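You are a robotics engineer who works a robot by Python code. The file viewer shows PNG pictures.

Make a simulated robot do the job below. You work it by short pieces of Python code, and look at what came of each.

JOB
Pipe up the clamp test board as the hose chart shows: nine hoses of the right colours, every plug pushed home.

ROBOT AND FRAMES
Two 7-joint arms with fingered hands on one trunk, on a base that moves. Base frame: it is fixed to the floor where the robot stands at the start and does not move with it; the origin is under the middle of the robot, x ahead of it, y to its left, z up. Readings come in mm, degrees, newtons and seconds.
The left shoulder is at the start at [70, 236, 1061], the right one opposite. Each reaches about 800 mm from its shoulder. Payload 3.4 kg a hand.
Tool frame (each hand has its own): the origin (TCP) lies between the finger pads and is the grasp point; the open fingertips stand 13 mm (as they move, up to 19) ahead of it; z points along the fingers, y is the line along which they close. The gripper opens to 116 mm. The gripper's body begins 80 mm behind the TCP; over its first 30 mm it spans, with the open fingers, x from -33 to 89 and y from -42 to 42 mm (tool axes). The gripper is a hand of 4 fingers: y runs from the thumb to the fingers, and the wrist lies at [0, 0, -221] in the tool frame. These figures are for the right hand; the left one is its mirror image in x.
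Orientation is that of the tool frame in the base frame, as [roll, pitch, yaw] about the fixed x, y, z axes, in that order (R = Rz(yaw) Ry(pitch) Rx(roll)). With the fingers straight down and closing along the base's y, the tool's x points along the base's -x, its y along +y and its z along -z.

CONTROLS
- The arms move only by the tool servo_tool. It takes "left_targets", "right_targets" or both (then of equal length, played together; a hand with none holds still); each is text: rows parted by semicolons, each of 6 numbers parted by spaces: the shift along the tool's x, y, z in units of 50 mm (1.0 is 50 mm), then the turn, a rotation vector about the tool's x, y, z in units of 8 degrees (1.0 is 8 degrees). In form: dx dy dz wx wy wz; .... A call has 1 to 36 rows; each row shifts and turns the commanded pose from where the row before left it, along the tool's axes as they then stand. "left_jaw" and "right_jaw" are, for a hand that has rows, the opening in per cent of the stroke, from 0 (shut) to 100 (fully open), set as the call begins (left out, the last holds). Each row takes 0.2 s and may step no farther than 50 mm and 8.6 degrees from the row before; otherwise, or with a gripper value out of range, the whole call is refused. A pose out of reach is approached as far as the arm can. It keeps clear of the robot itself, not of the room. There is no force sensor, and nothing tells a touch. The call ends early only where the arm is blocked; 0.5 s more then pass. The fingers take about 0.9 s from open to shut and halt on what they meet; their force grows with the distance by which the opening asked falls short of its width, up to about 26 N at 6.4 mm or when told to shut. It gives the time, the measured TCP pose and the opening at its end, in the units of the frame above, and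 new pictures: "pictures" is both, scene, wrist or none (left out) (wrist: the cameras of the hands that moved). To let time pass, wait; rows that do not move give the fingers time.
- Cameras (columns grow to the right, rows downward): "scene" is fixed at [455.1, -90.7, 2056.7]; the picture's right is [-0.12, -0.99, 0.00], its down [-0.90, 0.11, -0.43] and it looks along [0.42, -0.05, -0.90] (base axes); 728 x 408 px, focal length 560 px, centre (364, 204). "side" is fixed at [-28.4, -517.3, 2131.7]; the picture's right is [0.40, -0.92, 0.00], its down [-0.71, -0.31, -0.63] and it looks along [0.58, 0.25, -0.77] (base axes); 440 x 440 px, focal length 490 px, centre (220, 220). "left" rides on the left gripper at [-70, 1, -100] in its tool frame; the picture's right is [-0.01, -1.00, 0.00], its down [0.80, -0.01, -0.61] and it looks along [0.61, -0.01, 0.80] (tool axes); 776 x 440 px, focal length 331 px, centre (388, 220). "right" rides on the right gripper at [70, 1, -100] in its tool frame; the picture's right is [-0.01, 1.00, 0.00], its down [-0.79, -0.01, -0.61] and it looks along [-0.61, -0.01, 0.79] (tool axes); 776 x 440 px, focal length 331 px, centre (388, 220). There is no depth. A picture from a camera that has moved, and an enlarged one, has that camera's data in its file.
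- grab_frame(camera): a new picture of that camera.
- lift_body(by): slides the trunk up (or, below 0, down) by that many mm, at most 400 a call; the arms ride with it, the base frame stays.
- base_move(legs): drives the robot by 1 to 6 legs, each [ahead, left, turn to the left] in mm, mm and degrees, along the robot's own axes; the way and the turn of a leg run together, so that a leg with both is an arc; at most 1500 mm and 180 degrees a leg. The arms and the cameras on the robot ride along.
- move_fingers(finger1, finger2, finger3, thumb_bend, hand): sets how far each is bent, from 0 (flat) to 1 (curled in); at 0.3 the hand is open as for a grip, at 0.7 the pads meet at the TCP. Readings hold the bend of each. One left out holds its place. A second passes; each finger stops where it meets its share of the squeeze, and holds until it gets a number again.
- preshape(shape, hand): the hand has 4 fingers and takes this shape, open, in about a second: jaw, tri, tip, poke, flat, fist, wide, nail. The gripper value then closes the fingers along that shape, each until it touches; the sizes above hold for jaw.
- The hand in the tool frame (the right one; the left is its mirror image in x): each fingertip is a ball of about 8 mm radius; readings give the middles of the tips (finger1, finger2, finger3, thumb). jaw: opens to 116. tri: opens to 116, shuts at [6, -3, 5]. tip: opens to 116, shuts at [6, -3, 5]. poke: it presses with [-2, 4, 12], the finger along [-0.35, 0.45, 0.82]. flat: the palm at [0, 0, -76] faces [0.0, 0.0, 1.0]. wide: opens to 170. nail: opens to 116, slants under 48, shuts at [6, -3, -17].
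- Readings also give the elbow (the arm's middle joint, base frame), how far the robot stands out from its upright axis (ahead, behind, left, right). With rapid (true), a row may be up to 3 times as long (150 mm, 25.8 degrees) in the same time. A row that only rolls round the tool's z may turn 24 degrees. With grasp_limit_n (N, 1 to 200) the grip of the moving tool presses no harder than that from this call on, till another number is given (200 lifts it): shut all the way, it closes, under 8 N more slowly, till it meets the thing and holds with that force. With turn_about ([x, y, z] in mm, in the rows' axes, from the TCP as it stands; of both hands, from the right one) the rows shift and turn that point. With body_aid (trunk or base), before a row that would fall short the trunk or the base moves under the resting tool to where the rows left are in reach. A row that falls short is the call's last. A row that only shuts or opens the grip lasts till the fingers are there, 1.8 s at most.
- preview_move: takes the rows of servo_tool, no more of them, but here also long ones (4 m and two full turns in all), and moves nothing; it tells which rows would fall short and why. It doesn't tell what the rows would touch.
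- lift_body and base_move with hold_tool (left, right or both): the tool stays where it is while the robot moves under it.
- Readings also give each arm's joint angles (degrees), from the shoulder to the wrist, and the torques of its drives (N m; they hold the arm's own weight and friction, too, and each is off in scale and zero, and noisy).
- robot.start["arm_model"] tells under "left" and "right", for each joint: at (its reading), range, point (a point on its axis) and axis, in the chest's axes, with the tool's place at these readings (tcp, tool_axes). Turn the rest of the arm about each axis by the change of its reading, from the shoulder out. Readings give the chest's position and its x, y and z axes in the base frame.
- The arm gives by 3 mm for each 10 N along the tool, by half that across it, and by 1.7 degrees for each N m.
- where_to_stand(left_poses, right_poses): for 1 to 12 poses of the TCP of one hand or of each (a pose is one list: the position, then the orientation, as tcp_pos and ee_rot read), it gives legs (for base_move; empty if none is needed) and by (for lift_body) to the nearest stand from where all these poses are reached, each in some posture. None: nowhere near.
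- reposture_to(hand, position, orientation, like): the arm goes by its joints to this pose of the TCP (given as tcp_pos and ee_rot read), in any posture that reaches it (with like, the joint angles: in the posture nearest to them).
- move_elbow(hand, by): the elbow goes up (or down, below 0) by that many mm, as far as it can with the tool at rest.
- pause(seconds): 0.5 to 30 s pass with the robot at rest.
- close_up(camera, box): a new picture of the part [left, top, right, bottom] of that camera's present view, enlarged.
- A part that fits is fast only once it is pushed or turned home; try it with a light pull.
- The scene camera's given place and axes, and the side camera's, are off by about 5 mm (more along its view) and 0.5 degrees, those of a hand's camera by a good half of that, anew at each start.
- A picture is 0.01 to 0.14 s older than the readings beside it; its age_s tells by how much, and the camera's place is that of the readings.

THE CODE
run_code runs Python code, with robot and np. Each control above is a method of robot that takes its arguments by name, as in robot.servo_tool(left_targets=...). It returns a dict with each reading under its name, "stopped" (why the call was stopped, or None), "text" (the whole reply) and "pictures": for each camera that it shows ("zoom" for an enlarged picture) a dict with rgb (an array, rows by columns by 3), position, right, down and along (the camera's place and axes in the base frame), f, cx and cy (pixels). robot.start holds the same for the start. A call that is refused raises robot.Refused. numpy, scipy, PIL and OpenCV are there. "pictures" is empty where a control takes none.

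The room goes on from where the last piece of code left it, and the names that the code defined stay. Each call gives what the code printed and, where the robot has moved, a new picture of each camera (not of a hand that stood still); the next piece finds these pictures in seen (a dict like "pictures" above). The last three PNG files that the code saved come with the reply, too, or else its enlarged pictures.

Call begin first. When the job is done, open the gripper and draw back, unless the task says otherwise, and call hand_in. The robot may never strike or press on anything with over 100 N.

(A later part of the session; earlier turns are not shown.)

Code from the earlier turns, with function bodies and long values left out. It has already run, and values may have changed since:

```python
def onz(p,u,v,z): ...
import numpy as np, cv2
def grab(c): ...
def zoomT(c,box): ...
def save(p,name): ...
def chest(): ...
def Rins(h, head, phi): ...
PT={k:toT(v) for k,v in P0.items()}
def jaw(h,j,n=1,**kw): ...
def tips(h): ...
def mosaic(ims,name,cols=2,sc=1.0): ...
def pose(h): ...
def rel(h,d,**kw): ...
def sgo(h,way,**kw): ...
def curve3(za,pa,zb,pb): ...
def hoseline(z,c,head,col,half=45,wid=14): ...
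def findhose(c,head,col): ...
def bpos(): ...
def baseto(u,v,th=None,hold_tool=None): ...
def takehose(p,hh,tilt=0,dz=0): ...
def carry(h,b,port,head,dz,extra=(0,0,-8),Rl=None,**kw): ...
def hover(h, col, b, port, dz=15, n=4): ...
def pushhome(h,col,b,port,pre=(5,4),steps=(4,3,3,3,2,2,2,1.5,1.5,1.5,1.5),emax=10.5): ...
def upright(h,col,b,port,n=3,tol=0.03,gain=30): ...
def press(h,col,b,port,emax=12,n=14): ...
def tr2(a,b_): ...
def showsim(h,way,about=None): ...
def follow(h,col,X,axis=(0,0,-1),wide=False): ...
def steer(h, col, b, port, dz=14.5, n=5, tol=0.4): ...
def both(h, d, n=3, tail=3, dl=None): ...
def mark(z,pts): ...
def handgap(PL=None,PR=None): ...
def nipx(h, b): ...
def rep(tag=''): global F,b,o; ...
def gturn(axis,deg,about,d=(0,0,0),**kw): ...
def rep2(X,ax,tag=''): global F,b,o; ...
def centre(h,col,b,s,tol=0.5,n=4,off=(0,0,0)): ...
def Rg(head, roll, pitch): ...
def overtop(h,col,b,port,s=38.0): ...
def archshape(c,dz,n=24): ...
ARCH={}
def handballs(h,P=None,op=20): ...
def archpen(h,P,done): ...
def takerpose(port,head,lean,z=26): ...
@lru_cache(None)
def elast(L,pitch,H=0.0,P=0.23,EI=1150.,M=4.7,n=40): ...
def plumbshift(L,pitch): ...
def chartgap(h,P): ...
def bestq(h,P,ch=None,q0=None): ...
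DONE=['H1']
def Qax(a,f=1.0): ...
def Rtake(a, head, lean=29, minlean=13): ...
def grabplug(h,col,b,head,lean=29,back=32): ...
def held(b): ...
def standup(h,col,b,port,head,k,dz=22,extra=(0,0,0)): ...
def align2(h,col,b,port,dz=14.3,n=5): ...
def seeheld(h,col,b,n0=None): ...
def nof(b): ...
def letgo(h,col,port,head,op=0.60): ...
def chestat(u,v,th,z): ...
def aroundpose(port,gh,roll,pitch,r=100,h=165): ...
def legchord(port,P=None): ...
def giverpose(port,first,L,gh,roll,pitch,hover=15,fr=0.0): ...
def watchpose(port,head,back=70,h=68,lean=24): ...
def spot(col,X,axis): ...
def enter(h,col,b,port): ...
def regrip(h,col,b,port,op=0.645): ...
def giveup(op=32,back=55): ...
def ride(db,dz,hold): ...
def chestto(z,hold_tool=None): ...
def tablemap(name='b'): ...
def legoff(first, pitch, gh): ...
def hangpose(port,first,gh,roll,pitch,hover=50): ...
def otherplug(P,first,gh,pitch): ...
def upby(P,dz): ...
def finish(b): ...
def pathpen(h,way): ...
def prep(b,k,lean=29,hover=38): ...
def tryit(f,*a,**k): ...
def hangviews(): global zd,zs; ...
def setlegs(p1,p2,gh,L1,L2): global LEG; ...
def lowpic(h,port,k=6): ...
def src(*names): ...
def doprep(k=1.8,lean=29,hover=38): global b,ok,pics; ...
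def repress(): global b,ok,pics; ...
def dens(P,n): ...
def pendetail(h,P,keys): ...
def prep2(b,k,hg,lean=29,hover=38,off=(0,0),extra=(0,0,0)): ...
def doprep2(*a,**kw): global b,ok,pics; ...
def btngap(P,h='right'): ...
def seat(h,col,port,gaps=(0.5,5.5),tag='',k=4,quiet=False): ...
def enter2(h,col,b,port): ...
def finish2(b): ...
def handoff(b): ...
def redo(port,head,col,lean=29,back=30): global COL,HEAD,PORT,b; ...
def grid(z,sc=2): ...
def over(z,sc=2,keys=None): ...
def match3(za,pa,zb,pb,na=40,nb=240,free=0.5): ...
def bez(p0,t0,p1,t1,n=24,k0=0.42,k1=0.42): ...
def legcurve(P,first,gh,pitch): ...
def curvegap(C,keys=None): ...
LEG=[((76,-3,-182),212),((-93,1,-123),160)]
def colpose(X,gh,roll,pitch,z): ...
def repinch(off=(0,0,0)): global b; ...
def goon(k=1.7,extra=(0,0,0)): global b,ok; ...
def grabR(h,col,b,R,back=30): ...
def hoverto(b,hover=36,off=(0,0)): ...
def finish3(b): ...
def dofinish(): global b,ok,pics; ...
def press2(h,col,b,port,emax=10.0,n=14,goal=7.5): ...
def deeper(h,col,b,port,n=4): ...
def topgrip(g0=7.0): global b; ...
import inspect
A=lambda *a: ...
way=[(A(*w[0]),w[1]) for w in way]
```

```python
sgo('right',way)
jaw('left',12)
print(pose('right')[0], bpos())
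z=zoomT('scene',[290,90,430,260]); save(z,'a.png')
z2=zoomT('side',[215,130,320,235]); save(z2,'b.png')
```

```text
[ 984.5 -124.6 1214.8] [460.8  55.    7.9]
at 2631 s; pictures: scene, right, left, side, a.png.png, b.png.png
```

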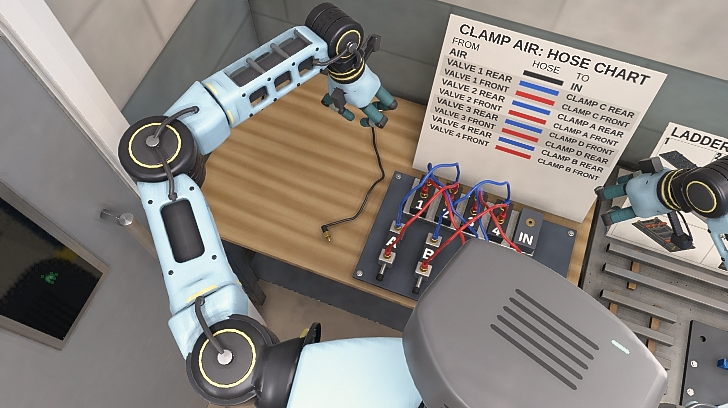

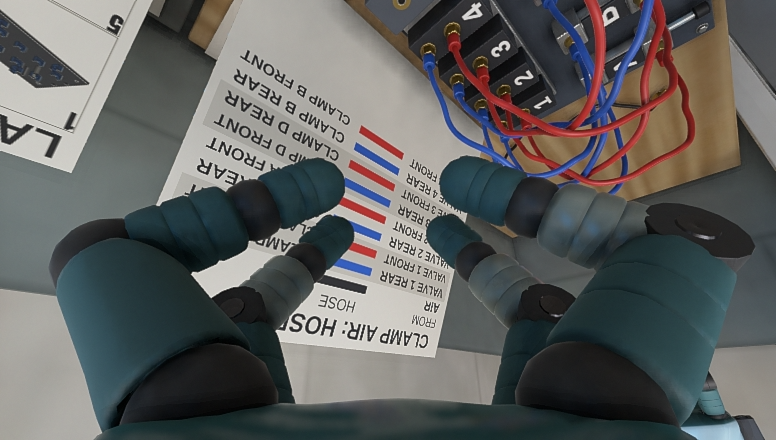

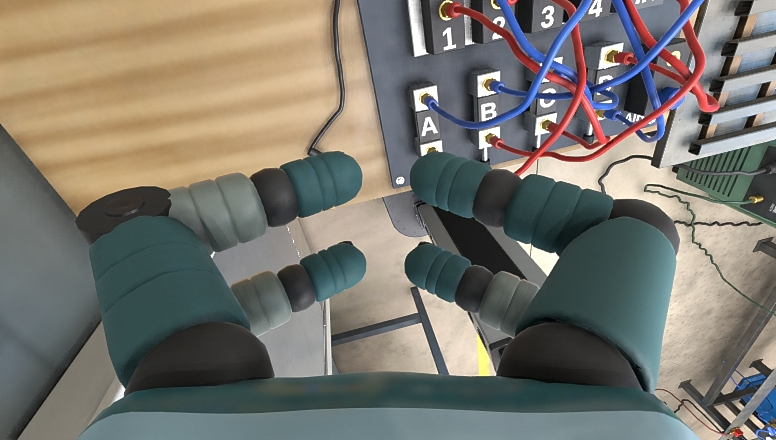

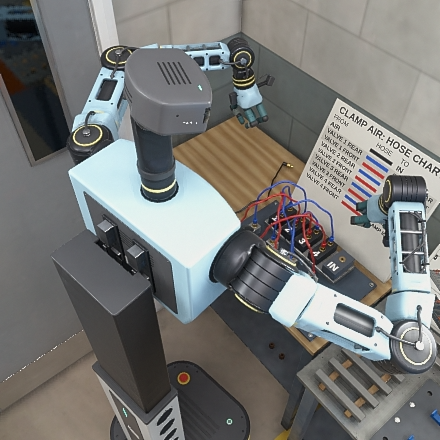

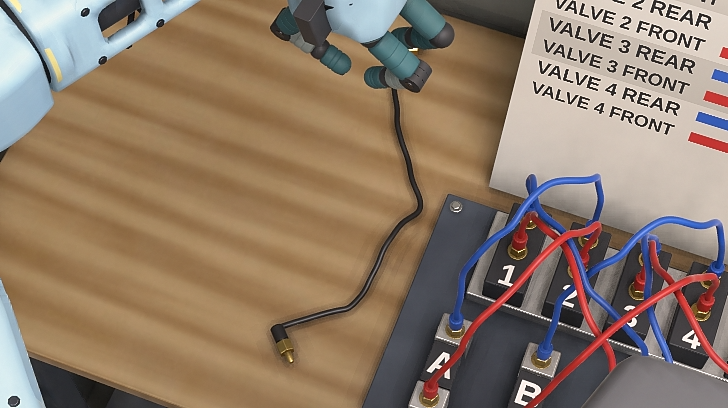

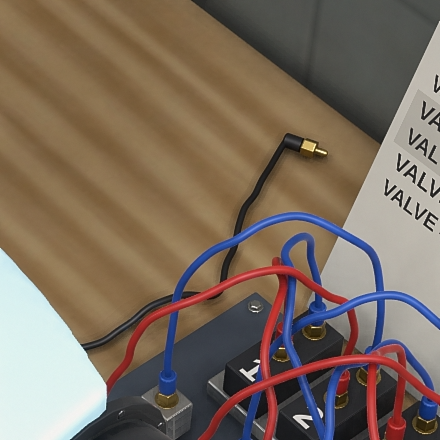

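```python
sgo('left',[(A(1030,400,1150),Rg(0,3,4))])
baseto(498,25,-6,hold_tool='both')
sgo('left',[(A(1010,380,1090),Rg(0,3,4))])
chestto(1270,hold_tool='right')
print(bpos(),pose('left')[0],pose('right')[0])
```

```text
base [493.5  25.8] -5.7 chest z 1421.7
  err left [-2.  -3.9  1.1] 0.2
[493.5  25.8  -5.7] [1009.   378.1  939.6] [ 985.3 -122.1 1217.1]
at 2642 s; pictures: scene, left, side
```

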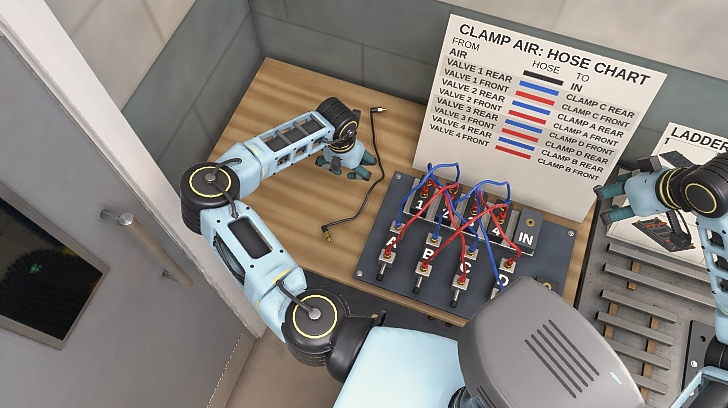

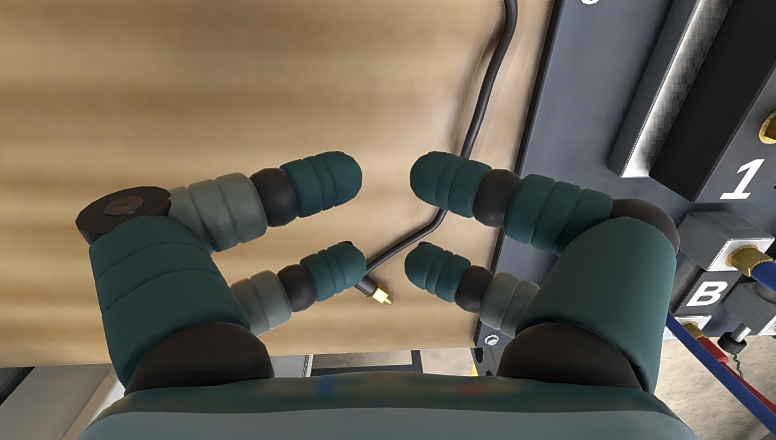

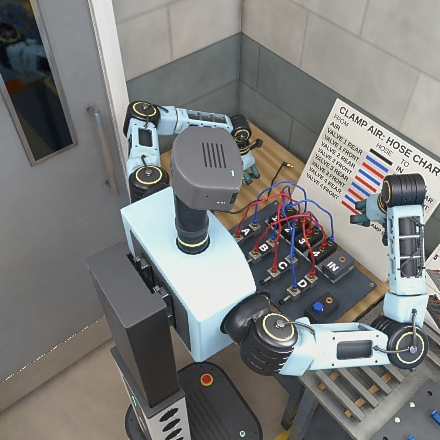

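```python
za=grab('left')
sgo('left',[(A(1085,385,945),Rg(0,0,4))])
zb=grab('left')
zs=zoomT('scene',[300,95,420,255]); save(zs,'a')
zs2=zoomT('scene',[360,140,600,330]); save(zs2,'b')
print(pose('left'))
print(za.keys(), za['position'], zb['position'])
```

```text
(array([1085.1,  384.3,  945. ]), array([[-1. ,  0. ,  0.1],
       [ 0. ,  1. , -0. ],
       [-0.1, -0. , -1. ]]))
dict_keys(['position', 'right', 'down', 'along', 'f', 'cx', 'cy', 'age_s', 'rgb']) [1071.7  384.5 1044.2] [1148.3  385.1 1049.5]
at 2643 s; pictures: scene, left, side, a.png, b.png
```

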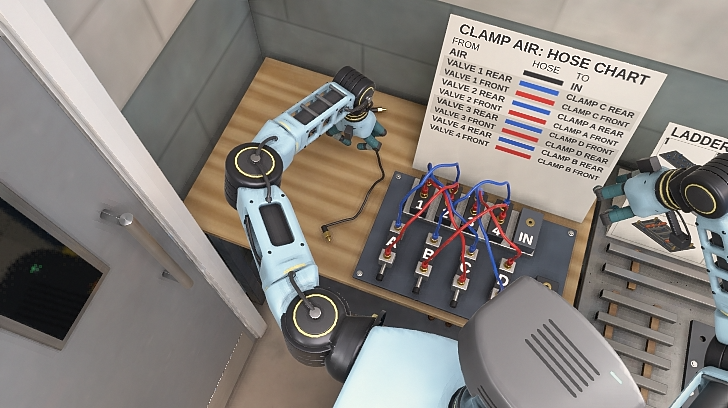

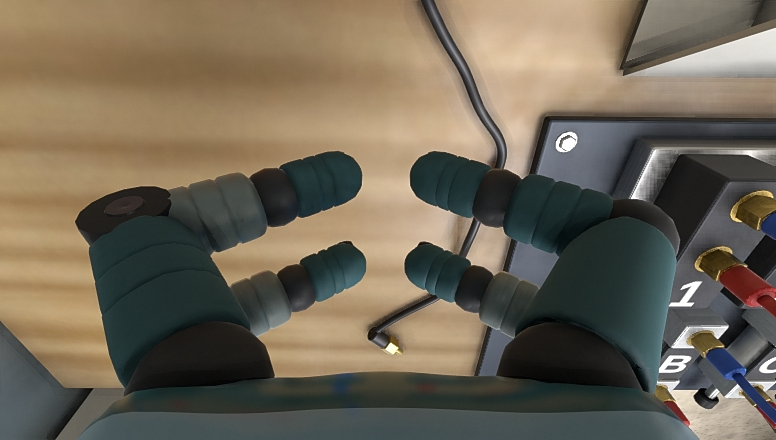

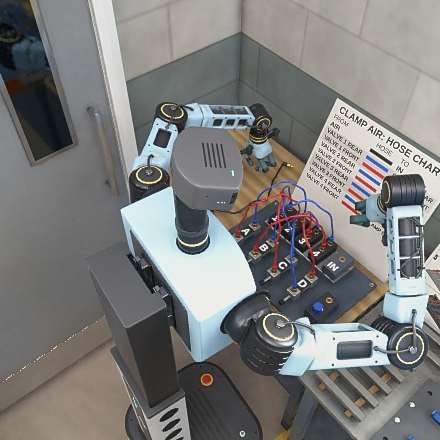

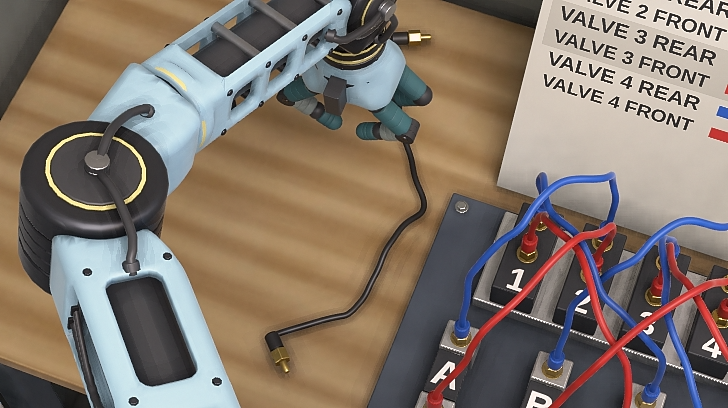

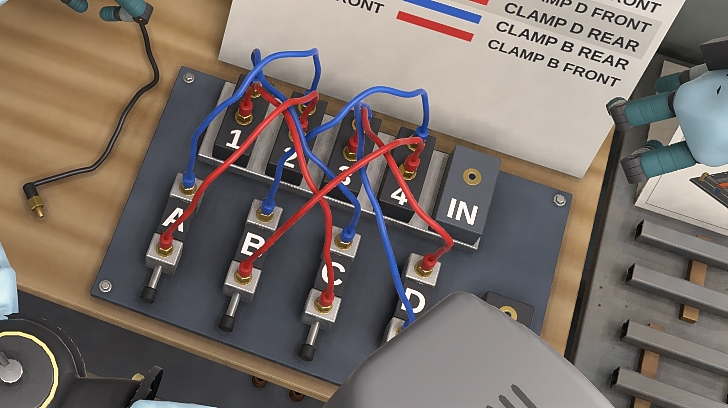

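```python
pa=[(510,0),(510,25),(500,55),(487,85),(477,120),(467,152),(443,212),(430,230),(400,245),(368,265)]
pb=[(430,0),(440,25),(460,60),(475,95),(485,118),(498,138),(501,160),(476,222),(466,250),(435,298),(400,313),(372,333)]
ps=[(407,145),(413,170),(420,192),(425,205),(418,216),(404,224),(388,243),(378,268),(368,292),(354,312),(342,316),(310,322),(278,332)]
for nm,z_,pp in [('a',za,pa),('b',zb,pb),('s',zs,ps)]:
    print(nm)
    for zz in (855,865):
        print(zz,[tuple(np.round(onz(z_,*p_,zz)[:2]).astype(int).tolist()) for p_ in pp])
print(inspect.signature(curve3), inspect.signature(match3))
try:
    C=match3(za,pa[:6],zs,ps); print(C)
except Exception as e: print(e)
import dis
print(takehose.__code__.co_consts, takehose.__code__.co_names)
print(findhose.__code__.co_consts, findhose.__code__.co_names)
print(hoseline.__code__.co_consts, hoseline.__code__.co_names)
```

```text
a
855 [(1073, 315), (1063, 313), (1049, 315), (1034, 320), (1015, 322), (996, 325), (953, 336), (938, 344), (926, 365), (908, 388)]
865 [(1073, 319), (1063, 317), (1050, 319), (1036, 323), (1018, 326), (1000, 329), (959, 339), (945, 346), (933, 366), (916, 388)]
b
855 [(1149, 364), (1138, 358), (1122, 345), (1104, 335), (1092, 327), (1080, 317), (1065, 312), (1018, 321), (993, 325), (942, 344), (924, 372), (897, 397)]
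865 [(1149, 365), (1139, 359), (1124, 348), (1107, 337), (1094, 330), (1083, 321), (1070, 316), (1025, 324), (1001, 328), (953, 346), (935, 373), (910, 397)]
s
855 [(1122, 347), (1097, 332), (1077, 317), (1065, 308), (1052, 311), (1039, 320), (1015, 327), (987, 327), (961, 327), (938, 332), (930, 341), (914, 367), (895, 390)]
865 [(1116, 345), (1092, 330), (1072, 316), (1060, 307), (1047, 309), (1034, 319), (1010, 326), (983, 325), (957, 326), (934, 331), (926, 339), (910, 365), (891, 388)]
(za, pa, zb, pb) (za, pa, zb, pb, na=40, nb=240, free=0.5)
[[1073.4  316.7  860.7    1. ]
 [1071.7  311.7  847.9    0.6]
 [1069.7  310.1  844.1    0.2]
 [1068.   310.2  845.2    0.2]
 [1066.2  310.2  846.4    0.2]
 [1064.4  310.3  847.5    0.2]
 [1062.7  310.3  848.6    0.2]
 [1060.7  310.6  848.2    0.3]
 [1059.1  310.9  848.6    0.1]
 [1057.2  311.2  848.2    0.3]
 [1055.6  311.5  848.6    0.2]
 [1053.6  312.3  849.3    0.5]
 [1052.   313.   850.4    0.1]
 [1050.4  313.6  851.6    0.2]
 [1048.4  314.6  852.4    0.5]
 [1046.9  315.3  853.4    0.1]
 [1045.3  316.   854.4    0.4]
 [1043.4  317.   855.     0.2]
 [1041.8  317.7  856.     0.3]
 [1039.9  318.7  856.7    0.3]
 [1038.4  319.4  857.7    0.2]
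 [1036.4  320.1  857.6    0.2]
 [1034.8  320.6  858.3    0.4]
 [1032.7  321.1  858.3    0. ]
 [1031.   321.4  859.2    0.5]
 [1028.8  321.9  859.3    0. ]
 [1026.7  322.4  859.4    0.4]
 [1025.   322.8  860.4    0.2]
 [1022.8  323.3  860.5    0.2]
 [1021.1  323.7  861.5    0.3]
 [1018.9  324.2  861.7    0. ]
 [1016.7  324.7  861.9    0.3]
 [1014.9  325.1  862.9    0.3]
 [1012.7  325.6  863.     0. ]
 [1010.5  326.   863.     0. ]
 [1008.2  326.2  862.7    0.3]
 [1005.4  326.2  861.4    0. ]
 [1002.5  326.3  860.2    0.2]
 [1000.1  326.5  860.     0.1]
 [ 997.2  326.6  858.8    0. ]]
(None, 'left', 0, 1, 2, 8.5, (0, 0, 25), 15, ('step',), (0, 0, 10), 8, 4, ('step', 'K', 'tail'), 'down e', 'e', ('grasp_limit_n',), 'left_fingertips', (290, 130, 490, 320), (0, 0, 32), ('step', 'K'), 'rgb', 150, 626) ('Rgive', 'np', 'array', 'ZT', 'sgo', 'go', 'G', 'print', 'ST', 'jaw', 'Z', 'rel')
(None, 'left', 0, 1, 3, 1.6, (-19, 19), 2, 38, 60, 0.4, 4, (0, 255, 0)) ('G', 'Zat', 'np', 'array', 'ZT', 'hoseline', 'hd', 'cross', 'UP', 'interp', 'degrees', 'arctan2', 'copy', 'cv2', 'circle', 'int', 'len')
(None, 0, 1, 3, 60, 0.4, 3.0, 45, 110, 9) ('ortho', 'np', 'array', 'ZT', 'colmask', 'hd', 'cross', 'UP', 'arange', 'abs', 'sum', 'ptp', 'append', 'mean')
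at 2643 s; pictures: none, as the robot has not moved
```

```python
for z_,pp in [(za,[(553,0),(518,170),(476,345)]),(zb,[(543,118),(522,190),(474,372)])]:
    print([np.round(onz(z_,*p_,852),1) for p_ in pp])
for z_,pp in [(za,[(561,0),(525,175),(479,345)]),(zb,[(549,118),(528,190),(480,372)])]:
    print([np.round(onz(z_,*p_,862),1) for p_ in pp])
sgo('left',[(A(1030,322,925),Rg(-15,0,4))])
p,hh,n,im=findhose([1030,321],-15,'black')
print(p,hh,n)
mosaic([im],'a',1)
print(tips('left'))
```

```text
[array([1073.3,  292.2,  852. ]), array([981.6, 289.2, 852. ]), array([801.6, 289.3, 852. ])]
[array([1090.8,  291.5,  852. ]), array([1042.4,  292.9,  852. ]), array([831.1, 294. , 852. ])]
[array([1073.2,  293.1,  862. ]), array([982.8, 289. , 862. ]), array([815.5, 291.5, 862. ])]
[array([1093.7,  292.8,  862. ]), array([1047.8,  293.8,  862. ]), array([847.1, 292.8, 862. ])]
[1030.   321.2  855. ] -15.715738558611225 23
bend [0.71, 0.71, 0.71, 0.48] tips [[-19.2, 15.2, -17.8], [18.4, 15.5, -17.3], [18.9, -14.8, -17.4], [-18.6, -15.6, -16.8]]
None
at 2645 s; pictures: scene, left, side, a.png
```

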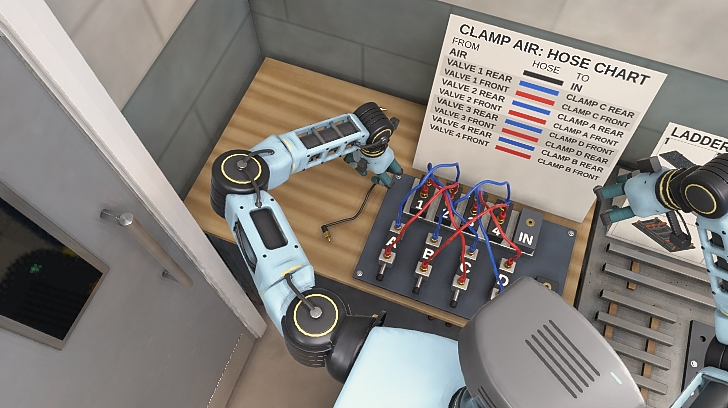

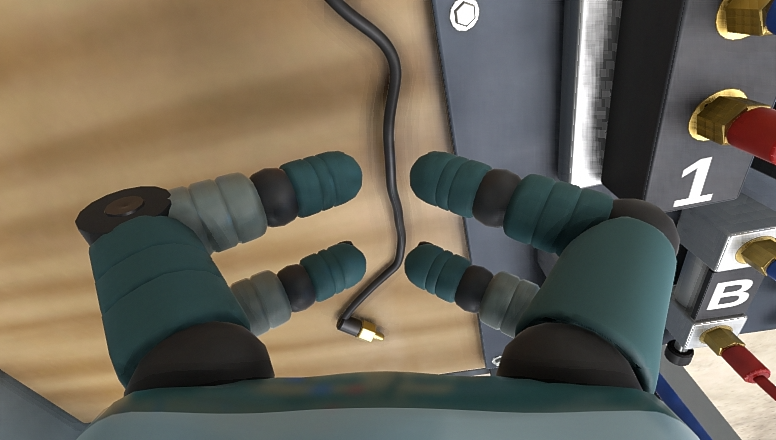

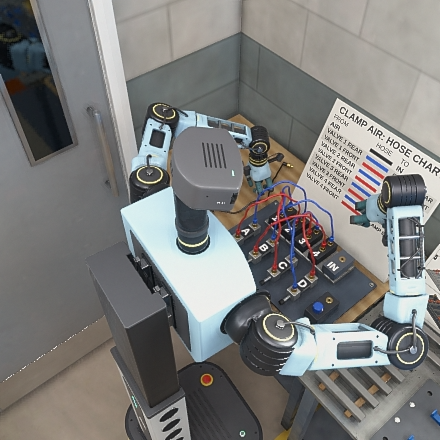

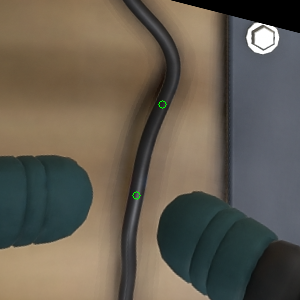

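```python
COL='black'
jaw('left',9)
p,hh,n,im=findhose([1027,322],-15,'black')
print(p,hh,n)
p=p+A(0.2,0.8,0)
r_=takehose(p,hh,0,0)
print(type(r_))
tips('left'); print(pose('left')[0])
```

```text
[1027.1  322.3  855. ] -15.014773099388018 21
down e [2.  0.1 0.5]
[[-18.6, 10.3, -17.0], [18.7, 8.3, -17.0], [18.9, -7.8, -17.0], [-18.7, -8.8, -16.6]]
[[-18.6, 10.3, -17.0], [19.0, 7.4, -18.1], [18.9, -7.8, -17.0], [-18.7, -8.8, -16.6]]
<class 'list'>
bend [0.74, 0.75, 0.75, 0.52] tips [[-18.6, 10.3, -17.0], [19.0, 7.4, -18.1], [18.9, -7.8, -17.0], [-18.7, -8.8, -16.6]]
[1028.8  323.   877.2]
at 2651 s; pictures: scene, left, side, 5769_zoom.png, 5779_zoom.png, 5782_zoom.png
```

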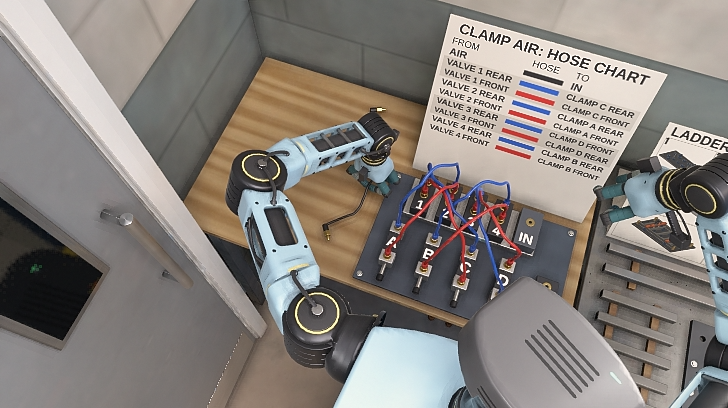

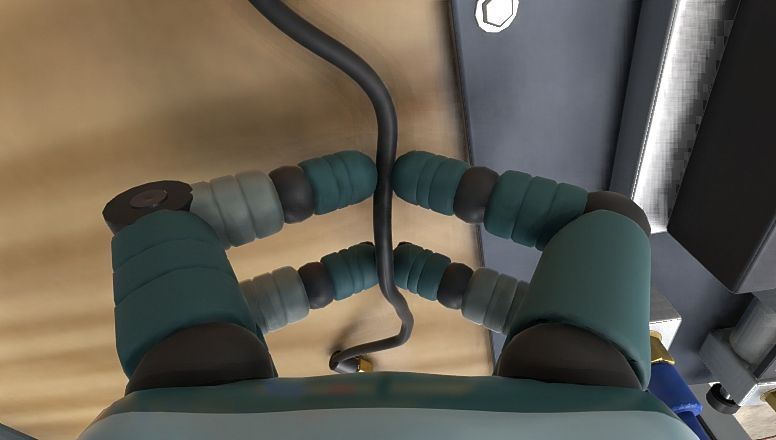

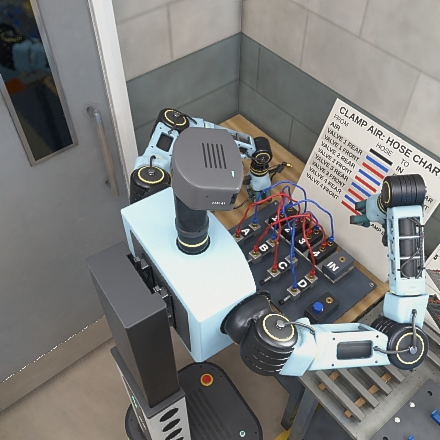

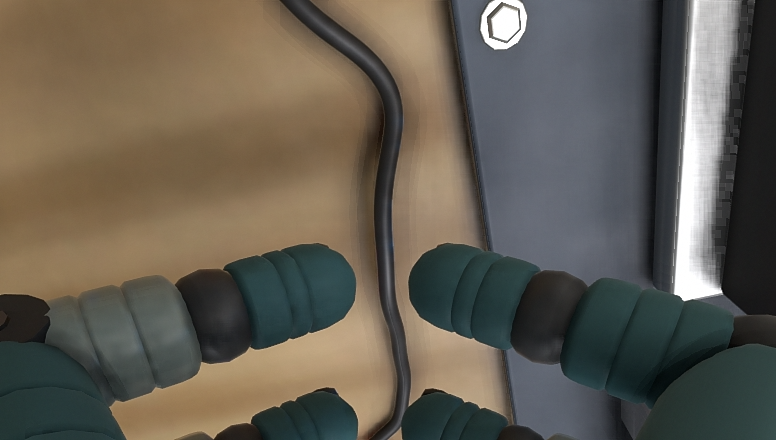

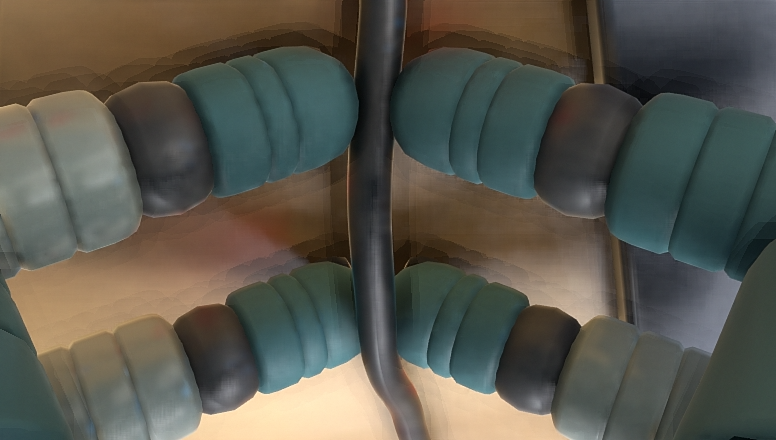

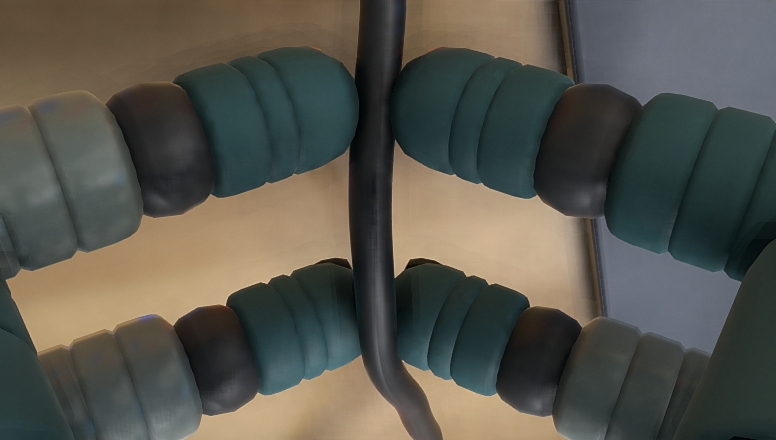

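```python
sgo('left',[(A(1035,350,940),Rg(-10,0,2)),(A(1045,385,1000),Rg(0,0,2))],step=12)
tips('left')
chestto(1420,hold_tool='right')
tips('left'); print(pose('left')[0])
```

```text
bend [0.74, 0.75, 0.75, 0.52] tips [[-18.6, 10.3, -17.0], [19.0, 7.4, -18.1], [19.1, -8.2, -17.8], [-18.7, -8.8, -16.6]]
bend [0.74, 0.75, 0.75, 0.52] tips [[-18.6, 10.3, -17.0], [19.0, 7.4, -18.1], [19.1, -8.2, -17.8], [-18.7, -8.8, -16.6]]
[1042.9  384.9 1147.8]
at 2658 s; pictures: scene, left, side
```

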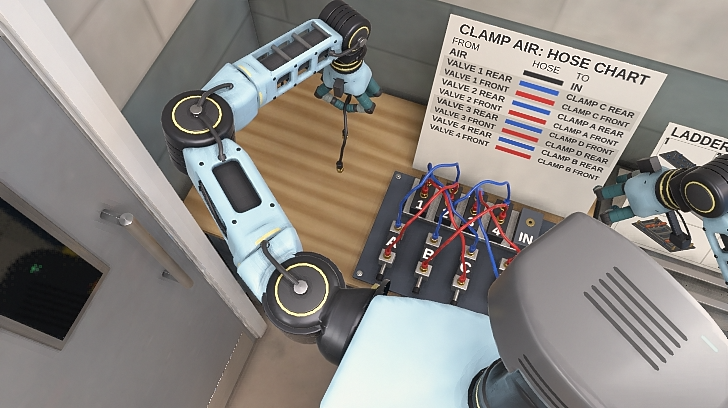

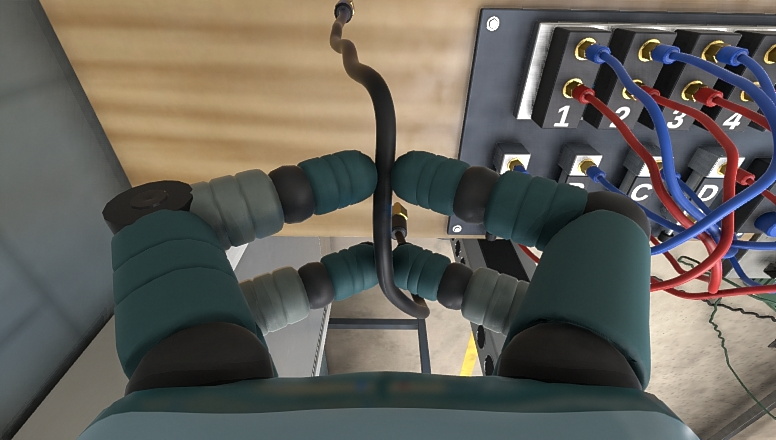

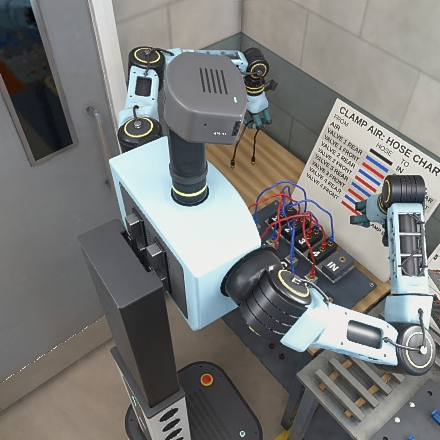

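```python
baseto(495,10,2,hold_tool='both')
sgo('left',[(A(1010,410,1200),Rg(0,15,0))],step=15)
robot.pause(seconds=2)
r_=hangviews()
print(type(r_))
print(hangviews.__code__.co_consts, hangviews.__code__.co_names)
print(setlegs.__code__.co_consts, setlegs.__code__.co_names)
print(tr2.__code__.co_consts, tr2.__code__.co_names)
```

```text
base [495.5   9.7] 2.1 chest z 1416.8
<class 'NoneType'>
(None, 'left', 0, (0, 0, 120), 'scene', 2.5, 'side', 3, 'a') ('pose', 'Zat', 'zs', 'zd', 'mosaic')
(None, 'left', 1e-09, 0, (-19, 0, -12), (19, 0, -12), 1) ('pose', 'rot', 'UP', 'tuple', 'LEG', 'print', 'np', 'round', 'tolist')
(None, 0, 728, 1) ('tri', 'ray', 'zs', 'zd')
at 2670 s; pictures: scene, left, side, a.png
```

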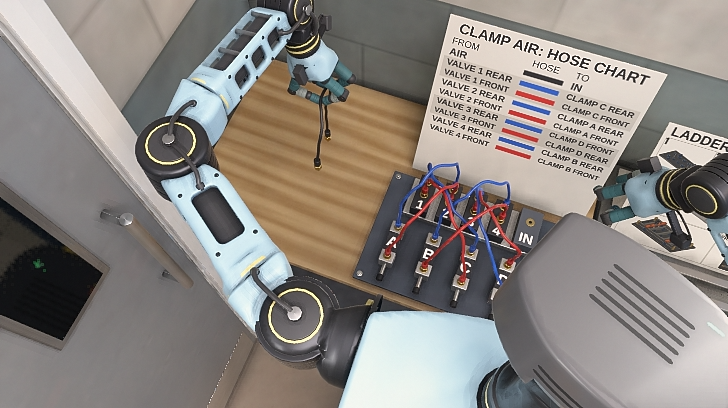

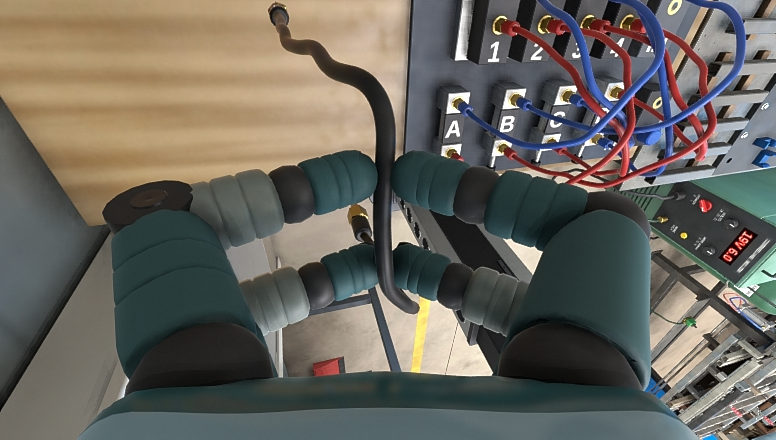

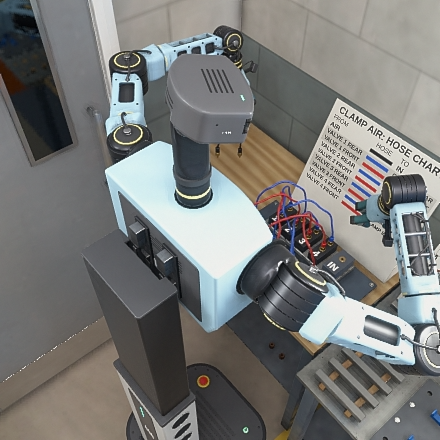

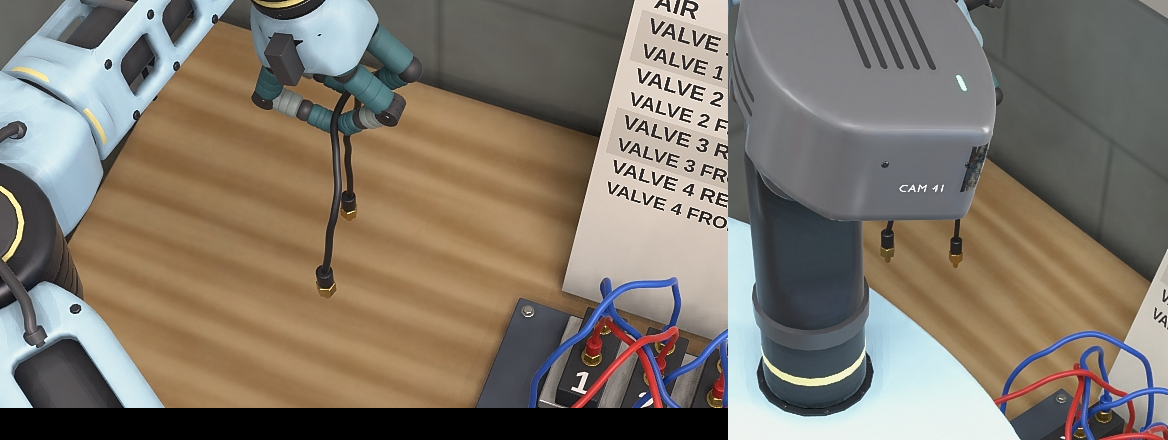

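```python
p1=tr2((349,214),(956,259)); p2=tr2((326,291),(888,255))
print(p1,p2)
P1=p1[0] if isinstance(p1,tuple) else p1
P2=p2[0] if isinstance(p2,tuple) else p2
setlegs(P1,P2,0,222,146)
print(PT['IN'],PT['AIR'])
print(ARCH.keys() if hasattr(ARCH,'keys') else len(ARCH))
for k in ['H5','H6','H7','H8']:
    print(k, np.round(ARCH[k][::max(1,len(ARCH[k])//10)]).astype(int).tolist())
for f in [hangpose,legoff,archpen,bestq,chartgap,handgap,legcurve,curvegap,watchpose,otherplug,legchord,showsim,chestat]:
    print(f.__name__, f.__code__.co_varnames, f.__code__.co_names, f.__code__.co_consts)
```

```text
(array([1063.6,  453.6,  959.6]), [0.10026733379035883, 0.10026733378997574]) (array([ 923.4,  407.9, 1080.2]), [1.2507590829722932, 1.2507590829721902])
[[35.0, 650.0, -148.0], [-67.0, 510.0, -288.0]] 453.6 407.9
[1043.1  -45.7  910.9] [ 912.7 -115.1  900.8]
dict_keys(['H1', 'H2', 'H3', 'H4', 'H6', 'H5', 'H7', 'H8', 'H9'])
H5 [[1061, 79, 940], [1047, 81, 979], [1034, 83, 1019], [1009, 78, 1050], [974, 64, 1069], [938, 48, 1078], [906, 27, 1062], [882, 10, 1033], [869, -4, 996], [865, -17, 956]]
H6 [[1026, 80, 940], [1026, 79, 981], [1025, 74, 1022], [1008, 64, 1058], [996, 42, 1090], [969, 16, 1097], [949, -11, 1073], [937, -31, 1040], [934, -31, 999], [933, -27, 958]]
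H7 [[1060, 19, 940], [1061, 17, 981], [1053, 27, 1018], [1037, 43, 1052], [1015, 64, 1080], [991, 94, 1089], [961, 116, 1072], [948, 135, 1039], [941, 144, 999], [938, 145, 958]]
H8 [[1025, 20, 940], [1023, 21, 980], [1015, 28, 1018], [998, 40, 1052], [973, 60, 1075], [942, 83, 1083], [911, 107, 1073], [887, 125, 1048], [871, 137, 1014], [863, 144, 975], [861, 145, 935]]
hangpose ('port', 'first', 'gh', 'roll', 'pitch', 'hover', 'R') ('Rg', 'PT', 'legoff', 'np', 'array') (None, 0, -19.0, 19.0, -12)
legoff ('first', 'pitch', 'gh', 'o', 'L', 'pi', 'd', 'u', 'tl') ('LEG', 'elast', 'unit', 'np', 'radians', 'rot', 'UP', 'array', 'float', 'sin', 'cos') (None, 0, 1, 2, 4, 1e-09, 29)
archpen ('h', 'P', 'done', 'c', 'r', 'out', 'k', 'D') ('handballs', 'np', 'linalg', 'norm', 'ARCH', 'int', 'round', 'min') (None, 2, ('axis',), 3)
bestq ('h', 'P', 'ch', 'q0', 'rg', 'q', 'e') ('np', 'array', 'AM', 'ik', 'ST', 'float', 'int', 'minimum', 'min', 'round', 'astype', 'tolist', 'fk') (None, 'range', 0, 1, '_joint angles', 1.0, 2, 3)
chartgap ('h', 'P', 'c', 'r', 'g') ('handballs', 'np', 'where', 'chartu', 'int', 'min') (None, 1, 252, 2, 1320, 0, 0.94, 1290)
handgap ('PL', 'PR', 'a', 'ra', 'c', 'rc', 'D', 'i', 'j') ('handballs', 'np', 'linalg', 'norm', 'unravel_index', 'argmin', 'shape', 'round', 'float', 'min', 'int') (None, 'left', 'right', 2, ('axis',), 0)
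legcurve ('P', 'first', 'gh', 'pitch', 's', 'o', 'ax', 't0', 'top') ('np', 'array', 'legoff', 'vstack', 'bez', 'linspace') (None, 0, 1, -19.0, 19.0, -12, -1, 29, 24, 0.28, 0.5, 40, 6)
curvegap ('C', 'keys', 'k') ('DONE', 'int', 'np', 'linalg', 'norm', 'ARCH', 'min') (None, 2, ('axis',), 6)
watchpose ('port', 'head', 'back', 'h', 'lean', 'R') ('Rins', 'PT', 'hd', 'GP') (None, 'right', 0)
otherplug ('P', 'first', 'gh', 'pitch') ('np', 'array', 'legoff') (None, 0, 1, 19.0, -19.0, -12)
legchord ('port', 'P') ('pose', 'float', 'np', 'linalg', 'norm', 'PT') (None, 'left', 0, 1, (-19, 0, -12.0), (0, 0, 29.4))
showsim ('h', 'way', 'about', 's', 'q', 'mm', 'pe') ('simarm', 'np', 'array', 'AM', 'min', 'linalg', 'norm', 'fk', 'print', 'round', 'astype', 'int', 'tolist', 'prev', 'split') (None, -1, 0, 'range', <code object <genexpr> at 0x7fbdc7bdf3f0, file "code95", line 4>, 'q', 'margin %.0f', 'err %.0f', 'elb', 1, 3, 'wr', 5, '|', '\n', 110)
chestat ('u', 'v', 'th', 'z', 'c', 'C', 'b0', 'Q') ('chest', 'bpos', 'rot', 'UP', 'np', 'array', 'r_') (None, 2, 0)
at 2670 s; pictures: none, as the robot has not moved
```

```python
setlegs(p1,p2,0,222,146)
print(LEG)
print(pose('left'))
print(chest(), bpos())
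for gh in (10,28,45):
  for roll,pitch in [(0,0),(10,0),(20,0),(10,10),(10,-10)]:
    PL=hangpose('IN',0,gh,roll,pitch,45)
    print(gh,roll,pitch,np.round(PL[0]),'other',np.round(otherplug(PL,0,gh,pitch)),'chart',chartgap('left',PL),'arch',min(archpen('left',PL,DONE).values()),'curve',curvegap(legcurve(PL,0,gh,pitch),['H6','H7','H8']),bestq('left',PL))
```

```text
[[35.0, 40.0, -252.0], [-67.0, -6.0, -132.0]] [0.1 0.1] [1.3 1.3]
[((np.float64(35.04972483649375), np.float64(39.89594537944514), np.float64(-252.172461642612)), 222), ((np.float64(-67.06842752865559), np.float64(-5.586293071935006), np.float64(-131.5904713609341)), 146)]
(array([1009.5,  410.5, 1200.2]), array([[-1. , -0. ,  0. ],
       [-0. ,  1. , -0.3],
       [ 0. , -0.3, -1. ]]))
(array([ 499.2,   10.7, 1417.8]), array([[ 1., -0.,  0.],
       [ 0.,  1.,  0.],
       [-0., -0.,  1.]])) [495.5   9.7   2.1]
10 0 0 [1138.  -22. 1102.] other [1187.   31.  834.] chart 7 arch 100 curve [101, 51, 61] (-45, [80, -21, -96, 11, -90, 71, -49], [805.0, 134.0, 1374.0])
10 10 0 [1138.  -24. 1102.] other [1187.   31.  834.] chart 9 arch 93 curve [101, 51, 61] (-32, [80, -18, -94, 11, -84, 68, -54], [809.0, 146.0, 1372.0])
10 20 0 [1138.  -26. 1103.] other [1187.   31.  834.] chart 10 arch 85 curve [101, 51, 61] (-21, [79, -15, -92, 11, -76, 64, -59], [813.0, 158.0, 1367.0])
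10 10 10 [1131.  -26. 1115.] other [1182.   36.  859.] chart 41 arch 91 curve [101, 52, 61] (-6, [81, -20, -95, 12, -89, 66, -51], [806.0, 136.0, 1376.0])
10 10 -10 [1144.  -23. 1089.] other [1189.   25.  808.] chart -20 arch 95 curve [101, 51, 61] (-58, [80, -16, -105, 11, -67, 69, -55], [812.0, 155.0, 1366.0])
28 0 0 [1126.    6. 1102.] other [1156.   71.  834.] chart 25 arch 80 curve [98, 45, 61] (-30, [82, -19, -106, 11, -80, 73, -33], [808.0, 142.0, 1374.0])
28 10 0 [1127.    4. 1102.] other [1156.   71.  834.] chart 31 arch 71 curve [98, 45, 61] (-12, [80, -17, -92, 11, -87, 70, -37], [812.0, 152.0, 1371.0])
28 20 0 [1128.    2. 1103.] other [1156.   71.  834.] chart 37 arch 63 curve [98, 45, 61] (17, [78, -5, -89, 29, -87, 64, -33], [825.0, 205.0, 1363.0])
28 10 10 [1121.   -0. 1115.] other [1150.   74.  859.] chart 53 arch 71 curve [95, 46, 61] (14, [81, -8, -93, 34, -100, 69, -20], [824.0, 192.0, 1375.0])
28 10 -10 [1132.    7. 1089.] other [1160.   67.  808.] chart 4 arch 72 curve [100, 44, 60] (-33, [80, -14, -104, 11, -66, 70, -41], [815.0, 166.0, 1365.0])
45 0 0 [1107.   28. 1102.] other [1117.   99.  834.] chart 37 arch 61 curve [85, 41, 57] (-12, [82, -18, -107, 11, -78, 77, -18], [810.0, 148.0, 1374.0])
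45 10 0 [1109.   26. 1102.] other [1117.   99.  834.] chart 44 arch 51 curve [85, 41, 57] (19, [80, -3, -92, 36, -93, 71, -8], [827.0, 214.0, 1370.0])
45 20 0 [1110.   25. 1103.] other [1117.   99.  834.] chart 52 arch 41 curve [85, 41, 57] (31, [78, 9, -91, 56, -98, 61, 1], [827.0, 272.0, 1362.0])
45 10 10 [1104.   21. 1115.] other [1110.  100.  859.] chart 60 arch 55 curve [85, 43, 58] (22, [82, -1, -95, 49, -103, 72, 5], [830.0, 226.0, 1379.0])
45 10 -10 [1112.   31. 1089.] other [1122.   96.  808.] chart 29 arch 47 curve [86, 38, 57] (-5, [79, -12, -100, 12, -71, 72, -25], [817.0, 173.0, 1364.0])
at 2670 s; pictures: none, as the robot has not moved
```

```python
for gh in (10,28,45):
  for roll,pitch in [(0,0),(15,0),(25,0),(15,10)]:
    PL=hangpose('IN',1,gh,roll,pitch,45)
    print('IN',gh,roll,pitch,np.round(PL[0]),'other',np.round(otherplug(PL,1,gh,pitch)),'chart',chartgap('left',PL),'arch',min(archpen('left',PL,DONE).values()),'curve',curvegap(legcurve(PL,1,gh,pitch),['H6','H7','H8']),curvegap(legcurve(PL,0,gh,pitch),['H5','H6','H8']),bestq('left',PL))
for gh in (10,28,45):
  for roll,pitch in [(0,0),(15,0),(25,0),(15,10)]:
    PL=hangpose('AIR',0,gh,roll,pitch,45)
    print('AIR',gh,roll,pitch,np.round(PL[0]),'chord',round(legchord('IN',PL)),'chart',chartgap('left',PL),'arch',archpen('left',PL,['H5','H6','H7','H8']),bestq('left',PL))
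for port in ('IN','AIR'):
  for head in (30,45,60,75,90,105):
    for lean in (28,):
      PR=takerpose(port,head,lean)
      print(port,head,np.round(PR[0]),'chart',chartgap('right',PR),'arch',archpen('right',PR,['H5','H6','H7','H8']),'btn',btngap(PR),bestq('right',PR))
```

```text
IN 10 0 0 [ 994.  -99. 1225.] other [ 899. -122. 1078.] chart 207 arch 162 curve [98, 59, 60] [131, 98, 183] (4, [96, -18, -95, 43, -81, 90, -21], [812.0, 146.0, 1443.0])
IN 10 15 0 [ 995. -102. 1225.] other [ 899. -122. 1078.] chart 211 arch 150 curve [98, 59, 60] [131, 98, 183] (20, [95, -3, -93, 65, -81, 75, -15], [831.0, 218.0, 1439.0])
IN 10 25 0 [ 995. -104. 1226.] other [ 899. -122. 1078.] chart 212 arch 139 curve [98, 59, 60] [131, 98, 183] (28, [91, 5, -89, 74, -84, 67, -14], [834.0, 256.0, 1421.0])
IN 10 15 10 [ 992. -109. 1213.] other [ 904. -127. 1053.] chart 213 arch 138 curve [97, 58, 60] [129, 95, 180] (21, [93, -1, -93, 74, -94, 72, -6], [832.0, 224.0, 1432.0])
IN 28 0 0 [1013. -111. 1225.] other [ 930. -163. 1078.] chart 176 arch 169 curve [102, 58, 59] [177, 130, 206] (-7, [94, -23, -90, 33, -87, 91, -8], [803.0, 125.0, 1433.0])
IN 28 15 0 [1014. -114. 1225.] other [ 930. -163. 1078.] chart 185 arch 155 curve [102, 58, 59] [177, 130, 206] (15, [94, -7, -92, 59, -85, 75, 2], [828.0, 196.0, 1437.0])
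IN 28 25 0 [1015. -116. 1226.] other [ 930. -163. 1078.] chart 191 arch 144 curve [102, 58, 59] [177, 130, 206] (24, [91, 2, -90, 72, -92, 66, 7], [833.0, 239.0, 1424.0])
IN 28 15 10 [1014. -121. 1213.] other [ 936. -166. 1053.] chart 189 arch 150 curve [102, 58, 59] [175, 128, 201] (14, [93, -9, -93, 64, -98, 75, 9], [827.0, 188.0, 1431.0])
IN 45 0 0 [1033. -117. 1225.] other [ 969. -191. 1078.] chart 147 arch 175 curve [104, 59, 59] [217, 161, 221] (-19, [93, -23, -90, 31, -88, 88, 7], [803.0, 125.0, 1432.0])
IN 45 15 0 [1036. -120. 1225.] other [ 969. -191. 1078.] chart 159 arch 160 curve [104, 59, 59] [217, 161, 221] (10, [94, -12, -92, 50, -90, 76, 16], [822.0, 172.0, 1434.0])
IN 45 25 0 [1037. -121. 1226.] other [ 969. -191. 1078.] chart 167 arch 150 curve [104, 59, 59] [217, 161, 221] (20, [92, -3, -91, 67, -98, 67, 25], [832.0, 216.0, 1427.0])
IN 45 15 10 [1038. -126. 1213.] other [ 976. -192. 1053.] chart 160 arch 157 curve [104, 58, 59] [216, 158, 216] (5, [92, -17, -93, 49, -101, 78, 20], [815.0, 150.0, 1426.0])
AIR 10 0 0 [1007.  -92. 1092.] chord 170 chart 126 arch {'H5': 97, 'H6': 52, 'H7': 94, 'H8': 97} (0, [77, -23, -91, 29, -100, 82, -29], [797.0, 124.0, 1362.0])
AIR 10 15 0 [1008.  -95. 1093.] chord 170 chart 129 arch {'H5': 84, 'H6': 38, 'H7': 80, 'H8': 82} (18, [77, -5, -92, 56, -95, 68, -22], [823.0, 207.0, 1354.0])
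AIR 10 25 0 [1008.  -97. 1093.] chord 170 chart 130 arch {'H5': 78, 'H6': 30, 'H7': 72, 'H8': 73} (26, [74, 3, -90, 65, -95, 59, -22], [823.0, 245.0, 1342.0])
AIR 10 15 10 [1001.  -97. 1105.] chord 187 chart 161 arch {'H5': 87, 'H6': 43, 'H7': 92, 'H8': 92} (22, [79, -1, -95, 70, -107, 66, -9], [827.0, 226.0, 1362.0])
AIR 28 0 0 [ 995.  -64. 1092.] chord 167 chart 144 arch {'H5': 75, 'H6': 31, 'H7': 78, 'H8': 73} (12, [79, -11, -95, 50, -96, 81, -2], [820.0, 180.0, 1365.0])
AIR 28 15 0 [ 997.  -66. 1093.] chord 167 chart 154 arch {'H5': 60, 'H6': 15, 'H7': 65, 'H8': 58} (26, [77, 4, -94, 72, -102, 67, 5], [827.0, 249.0, 1356.0])
AIR 28 25 0 [ 998.  -68. 1093.] chord 167 chart 158 arch {'H5': 53, 'H6': 7, 'H7': 59, 'H8': 49} (34, [75, 11, -93, 81, -107, 57, 9], [822.0, 284.0, 1345.0])
AIR 28 15 10 [ 991.  -70. 1105.] chord 184 chart 175 arch {'H5': 70, 'H6': 29, 'H7': 83, 'H8': 73} (25, [82, 3, -99, 79, -111, 68, 16], [830.0, 244.0, 1374.0])
AIR 45 0 0 [ 977.  -42. 1092.] chord 173 chart 156 arch {'H5': 53, 'H6': 16, 'H7': 79, 'H8': 63} (20, [81, -3, -98, 64, -95, 80, 21], [828.0, 218.0, 1371.0])
AIR 45 15 0 [ 979.  -44. 1093.] chord 173 chart 167 arch {'H5': 38, 'H6': 7, 'H7': 75, 'H8': 51} (32, [78, 9, -96, 83, -108, 68, 31], [826.0, 275.0, 1359.0])
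AIR 45 25 0 [ 980.  -45. 1093.] chord 173 chart 175 arch {'H5': 28, 'H6': 2, 'H7': 71, 'H8': 44} (38, [79, 15, -100, 93, -117, 57, 39], [823.0, 303.0, 1363.0])
AIR 45 15 10 [ 974.  -50. 1105.] chord 189 chart 183 arch {'H5': 55, 'H6': 25, 'H7': 91, 'H8': 70} (27, [83, 5, -100, 86, -114, 73, 39], [831.0, 253.0, 1378.0])
IN 30 [1027.  -55.  932.] chart 71 arch {'H5': 77, 'H6': 11, 'H7': 43, 'H8': 22} btn (71.8, 7) (46, [29, 24, -56, 80, 28, -54, -71], [717.0, -307.0, 1199.0])
IN 45 [1030.  -59.  932.] chart 67 arch {'H5': 78, 'H6': 11, 'H7': 48, 'H8': 35} btn (87.9, 7) (49, [32, 26, -58, 77, 43, -50, -93], [728.0, -317.0, 1211.0])
IN 60 [1034.  -62.  932.] chart 56 arch {'H5': 89, 'H6': 28, 'H7': 54, 'H8': 44} btn (92.1, 19) (49, [37, 27, -60, 70, 59, -50, -117], [743.0, -317.0, 1223.0])
IN 75 [1038.  -64.  932.] chart 42 arch {'H5': 107, 'H6': 43, 'H7': 59, 'H8': 49} btn (92.3, 19) (31, [45, 25, -68, 61, 77, -51, -141], [768.0, -308.0, 1242.0])
IN 90 [1043.  -65.  932.] chart 26 arch {'H5': 114, 'H6': 52, 'H7': 54, 'H8': 54} btn (101.3, 19) (6, [49, 19, -68, 46, 86, -58, -165], [787.0, -278.0, 1252.0])
IN 105 [1048.  -64.  932.] chart 14 arch {'H5': 108, 'H6': 65, 'H7': 48, 'H8': 59} btn (117.0, 19) (-23, [54, 18, -77, 46, 90, -60, -172], [799.0, -272.0, 1267.0])
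AIR 30 [ 896. -125.  922.] chart 191 arch {'H5': 47, 'H6': 64, 'H7': 185, 'H8': 159} btn (0.4, 21) (34, [6, 45, -51, 109, 18, -51, -61], [619.0, -398.0, 1211.0])
AIR 45 [ 899. -129.  922.] chart 186 arch {'H5': 58, 'H6': 72, 'H7': 189, 'H8': 164} btn (1.1, 21) (37, [9, 48, -52, 106, 34, -46, -83], [629.0, -409.0, 1224.0])
AIR 60 [ 903. -132.  922.] chart 175 arch {'H5': 70, 'H6': 77, 'H7': 184, 'H8': 162} btn (10.0, 21) (41, [8, 46, -45, 102, 49, -48, -112], [629.0, -404.0, 1219.0])
AIR 75 [ 908. -134.  922.] chart 161 arch {'H5': 79, 'H6': 82, 'H7': 177, 'H8': 157} btn (11.6, 25) (38, [17, 47, -52, 96, 64, -50, -133], [656.0, -406.0, 1231.0])
AIR 90 [ 913. -134.  922.] chart 145 arch {'H5': 85, 'H6': 78, 'H7': 164, 'H8': 149} btn (10.8, 25) (20, [36, 49, -73, 89, 82, -48, -151], [705.0, -408.0, 1262.0])
AIR 105 [ 918. -134.  922.] chart 133 arch {'H5': 90, 'H6': 73, 'H7': 150, 'H8': 135} btn (12.1, 25) (2, [39, 44, -73, 81, 88, -57, -170], [722.0, -389.0, 1257.0])
at 2670 s; pictures: none, as the robot has not moved
```

```python
GH=10
PLs=[hangpose('IN',1,GH,20,0,45),hangpose('AIR',0,GH,20,5,45)]
PRs=[takerpose('IN',72,28),takerpose('AIR',75,28),watchpose('IN',72),watchpose('AIR',75)]
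print([handgap(PLs[0],PRs[0]),handgap(PLs[1],PRs[1]),handgap(PLs[0],PRs[2]),handgap(PLs[1],PRs[3])])
for u_,v__,th in [(495,10,2),(500,-10,0),(500,-10,10),(500,-10,-10),(505,-10,5),(480,-10,5)]:
  for cz in (1380,1418):
    ch=chestat(u_,v__,th,cz)
    print(u_,v__,th,cz,[bestq('left',P,ch)[0] for P in PLs],[bestq('right',P,ch)[0] for P in PRs])
```

```text
[(66.0, 17, 6), (79.0, 15, 6), (55.0, 16, 6), (105.0, 15, 9)]
495 10 2 1380 [24, 25] [41, 40, 43, 31]
495 10 2 1418 [24, 24] [35, 38, 40, 37]
500 -10 0 1380 [32, 33] [43, 41, 45, 30]
500 -10 0 1418 [32, 32] [37, 43, 42, 36]
500 -10 10 1380 [15, 16] [47, 33, 47, 23]
500 -10 10 1418 [15, 15] [42, 40, 47, 29]
500 -10 -10 1380 [42, 49] [29, 44, 40, 39]
500 -10 -10 1418 [44, 48] [24, 41, 36, 41]
505 -10 5 1380 [24, 25] [46, 36, 49, 26]
505 -10 5 1418 [24, 24] [41, 43, 44, 32]
480 -10 5 1380 [21, 22] [42, 41, 45, 31]
480 -10 5 1418 [21, 21] [35, 42, 41, 37]
at 2670 s; pictures: none, as the robot has not moved
```

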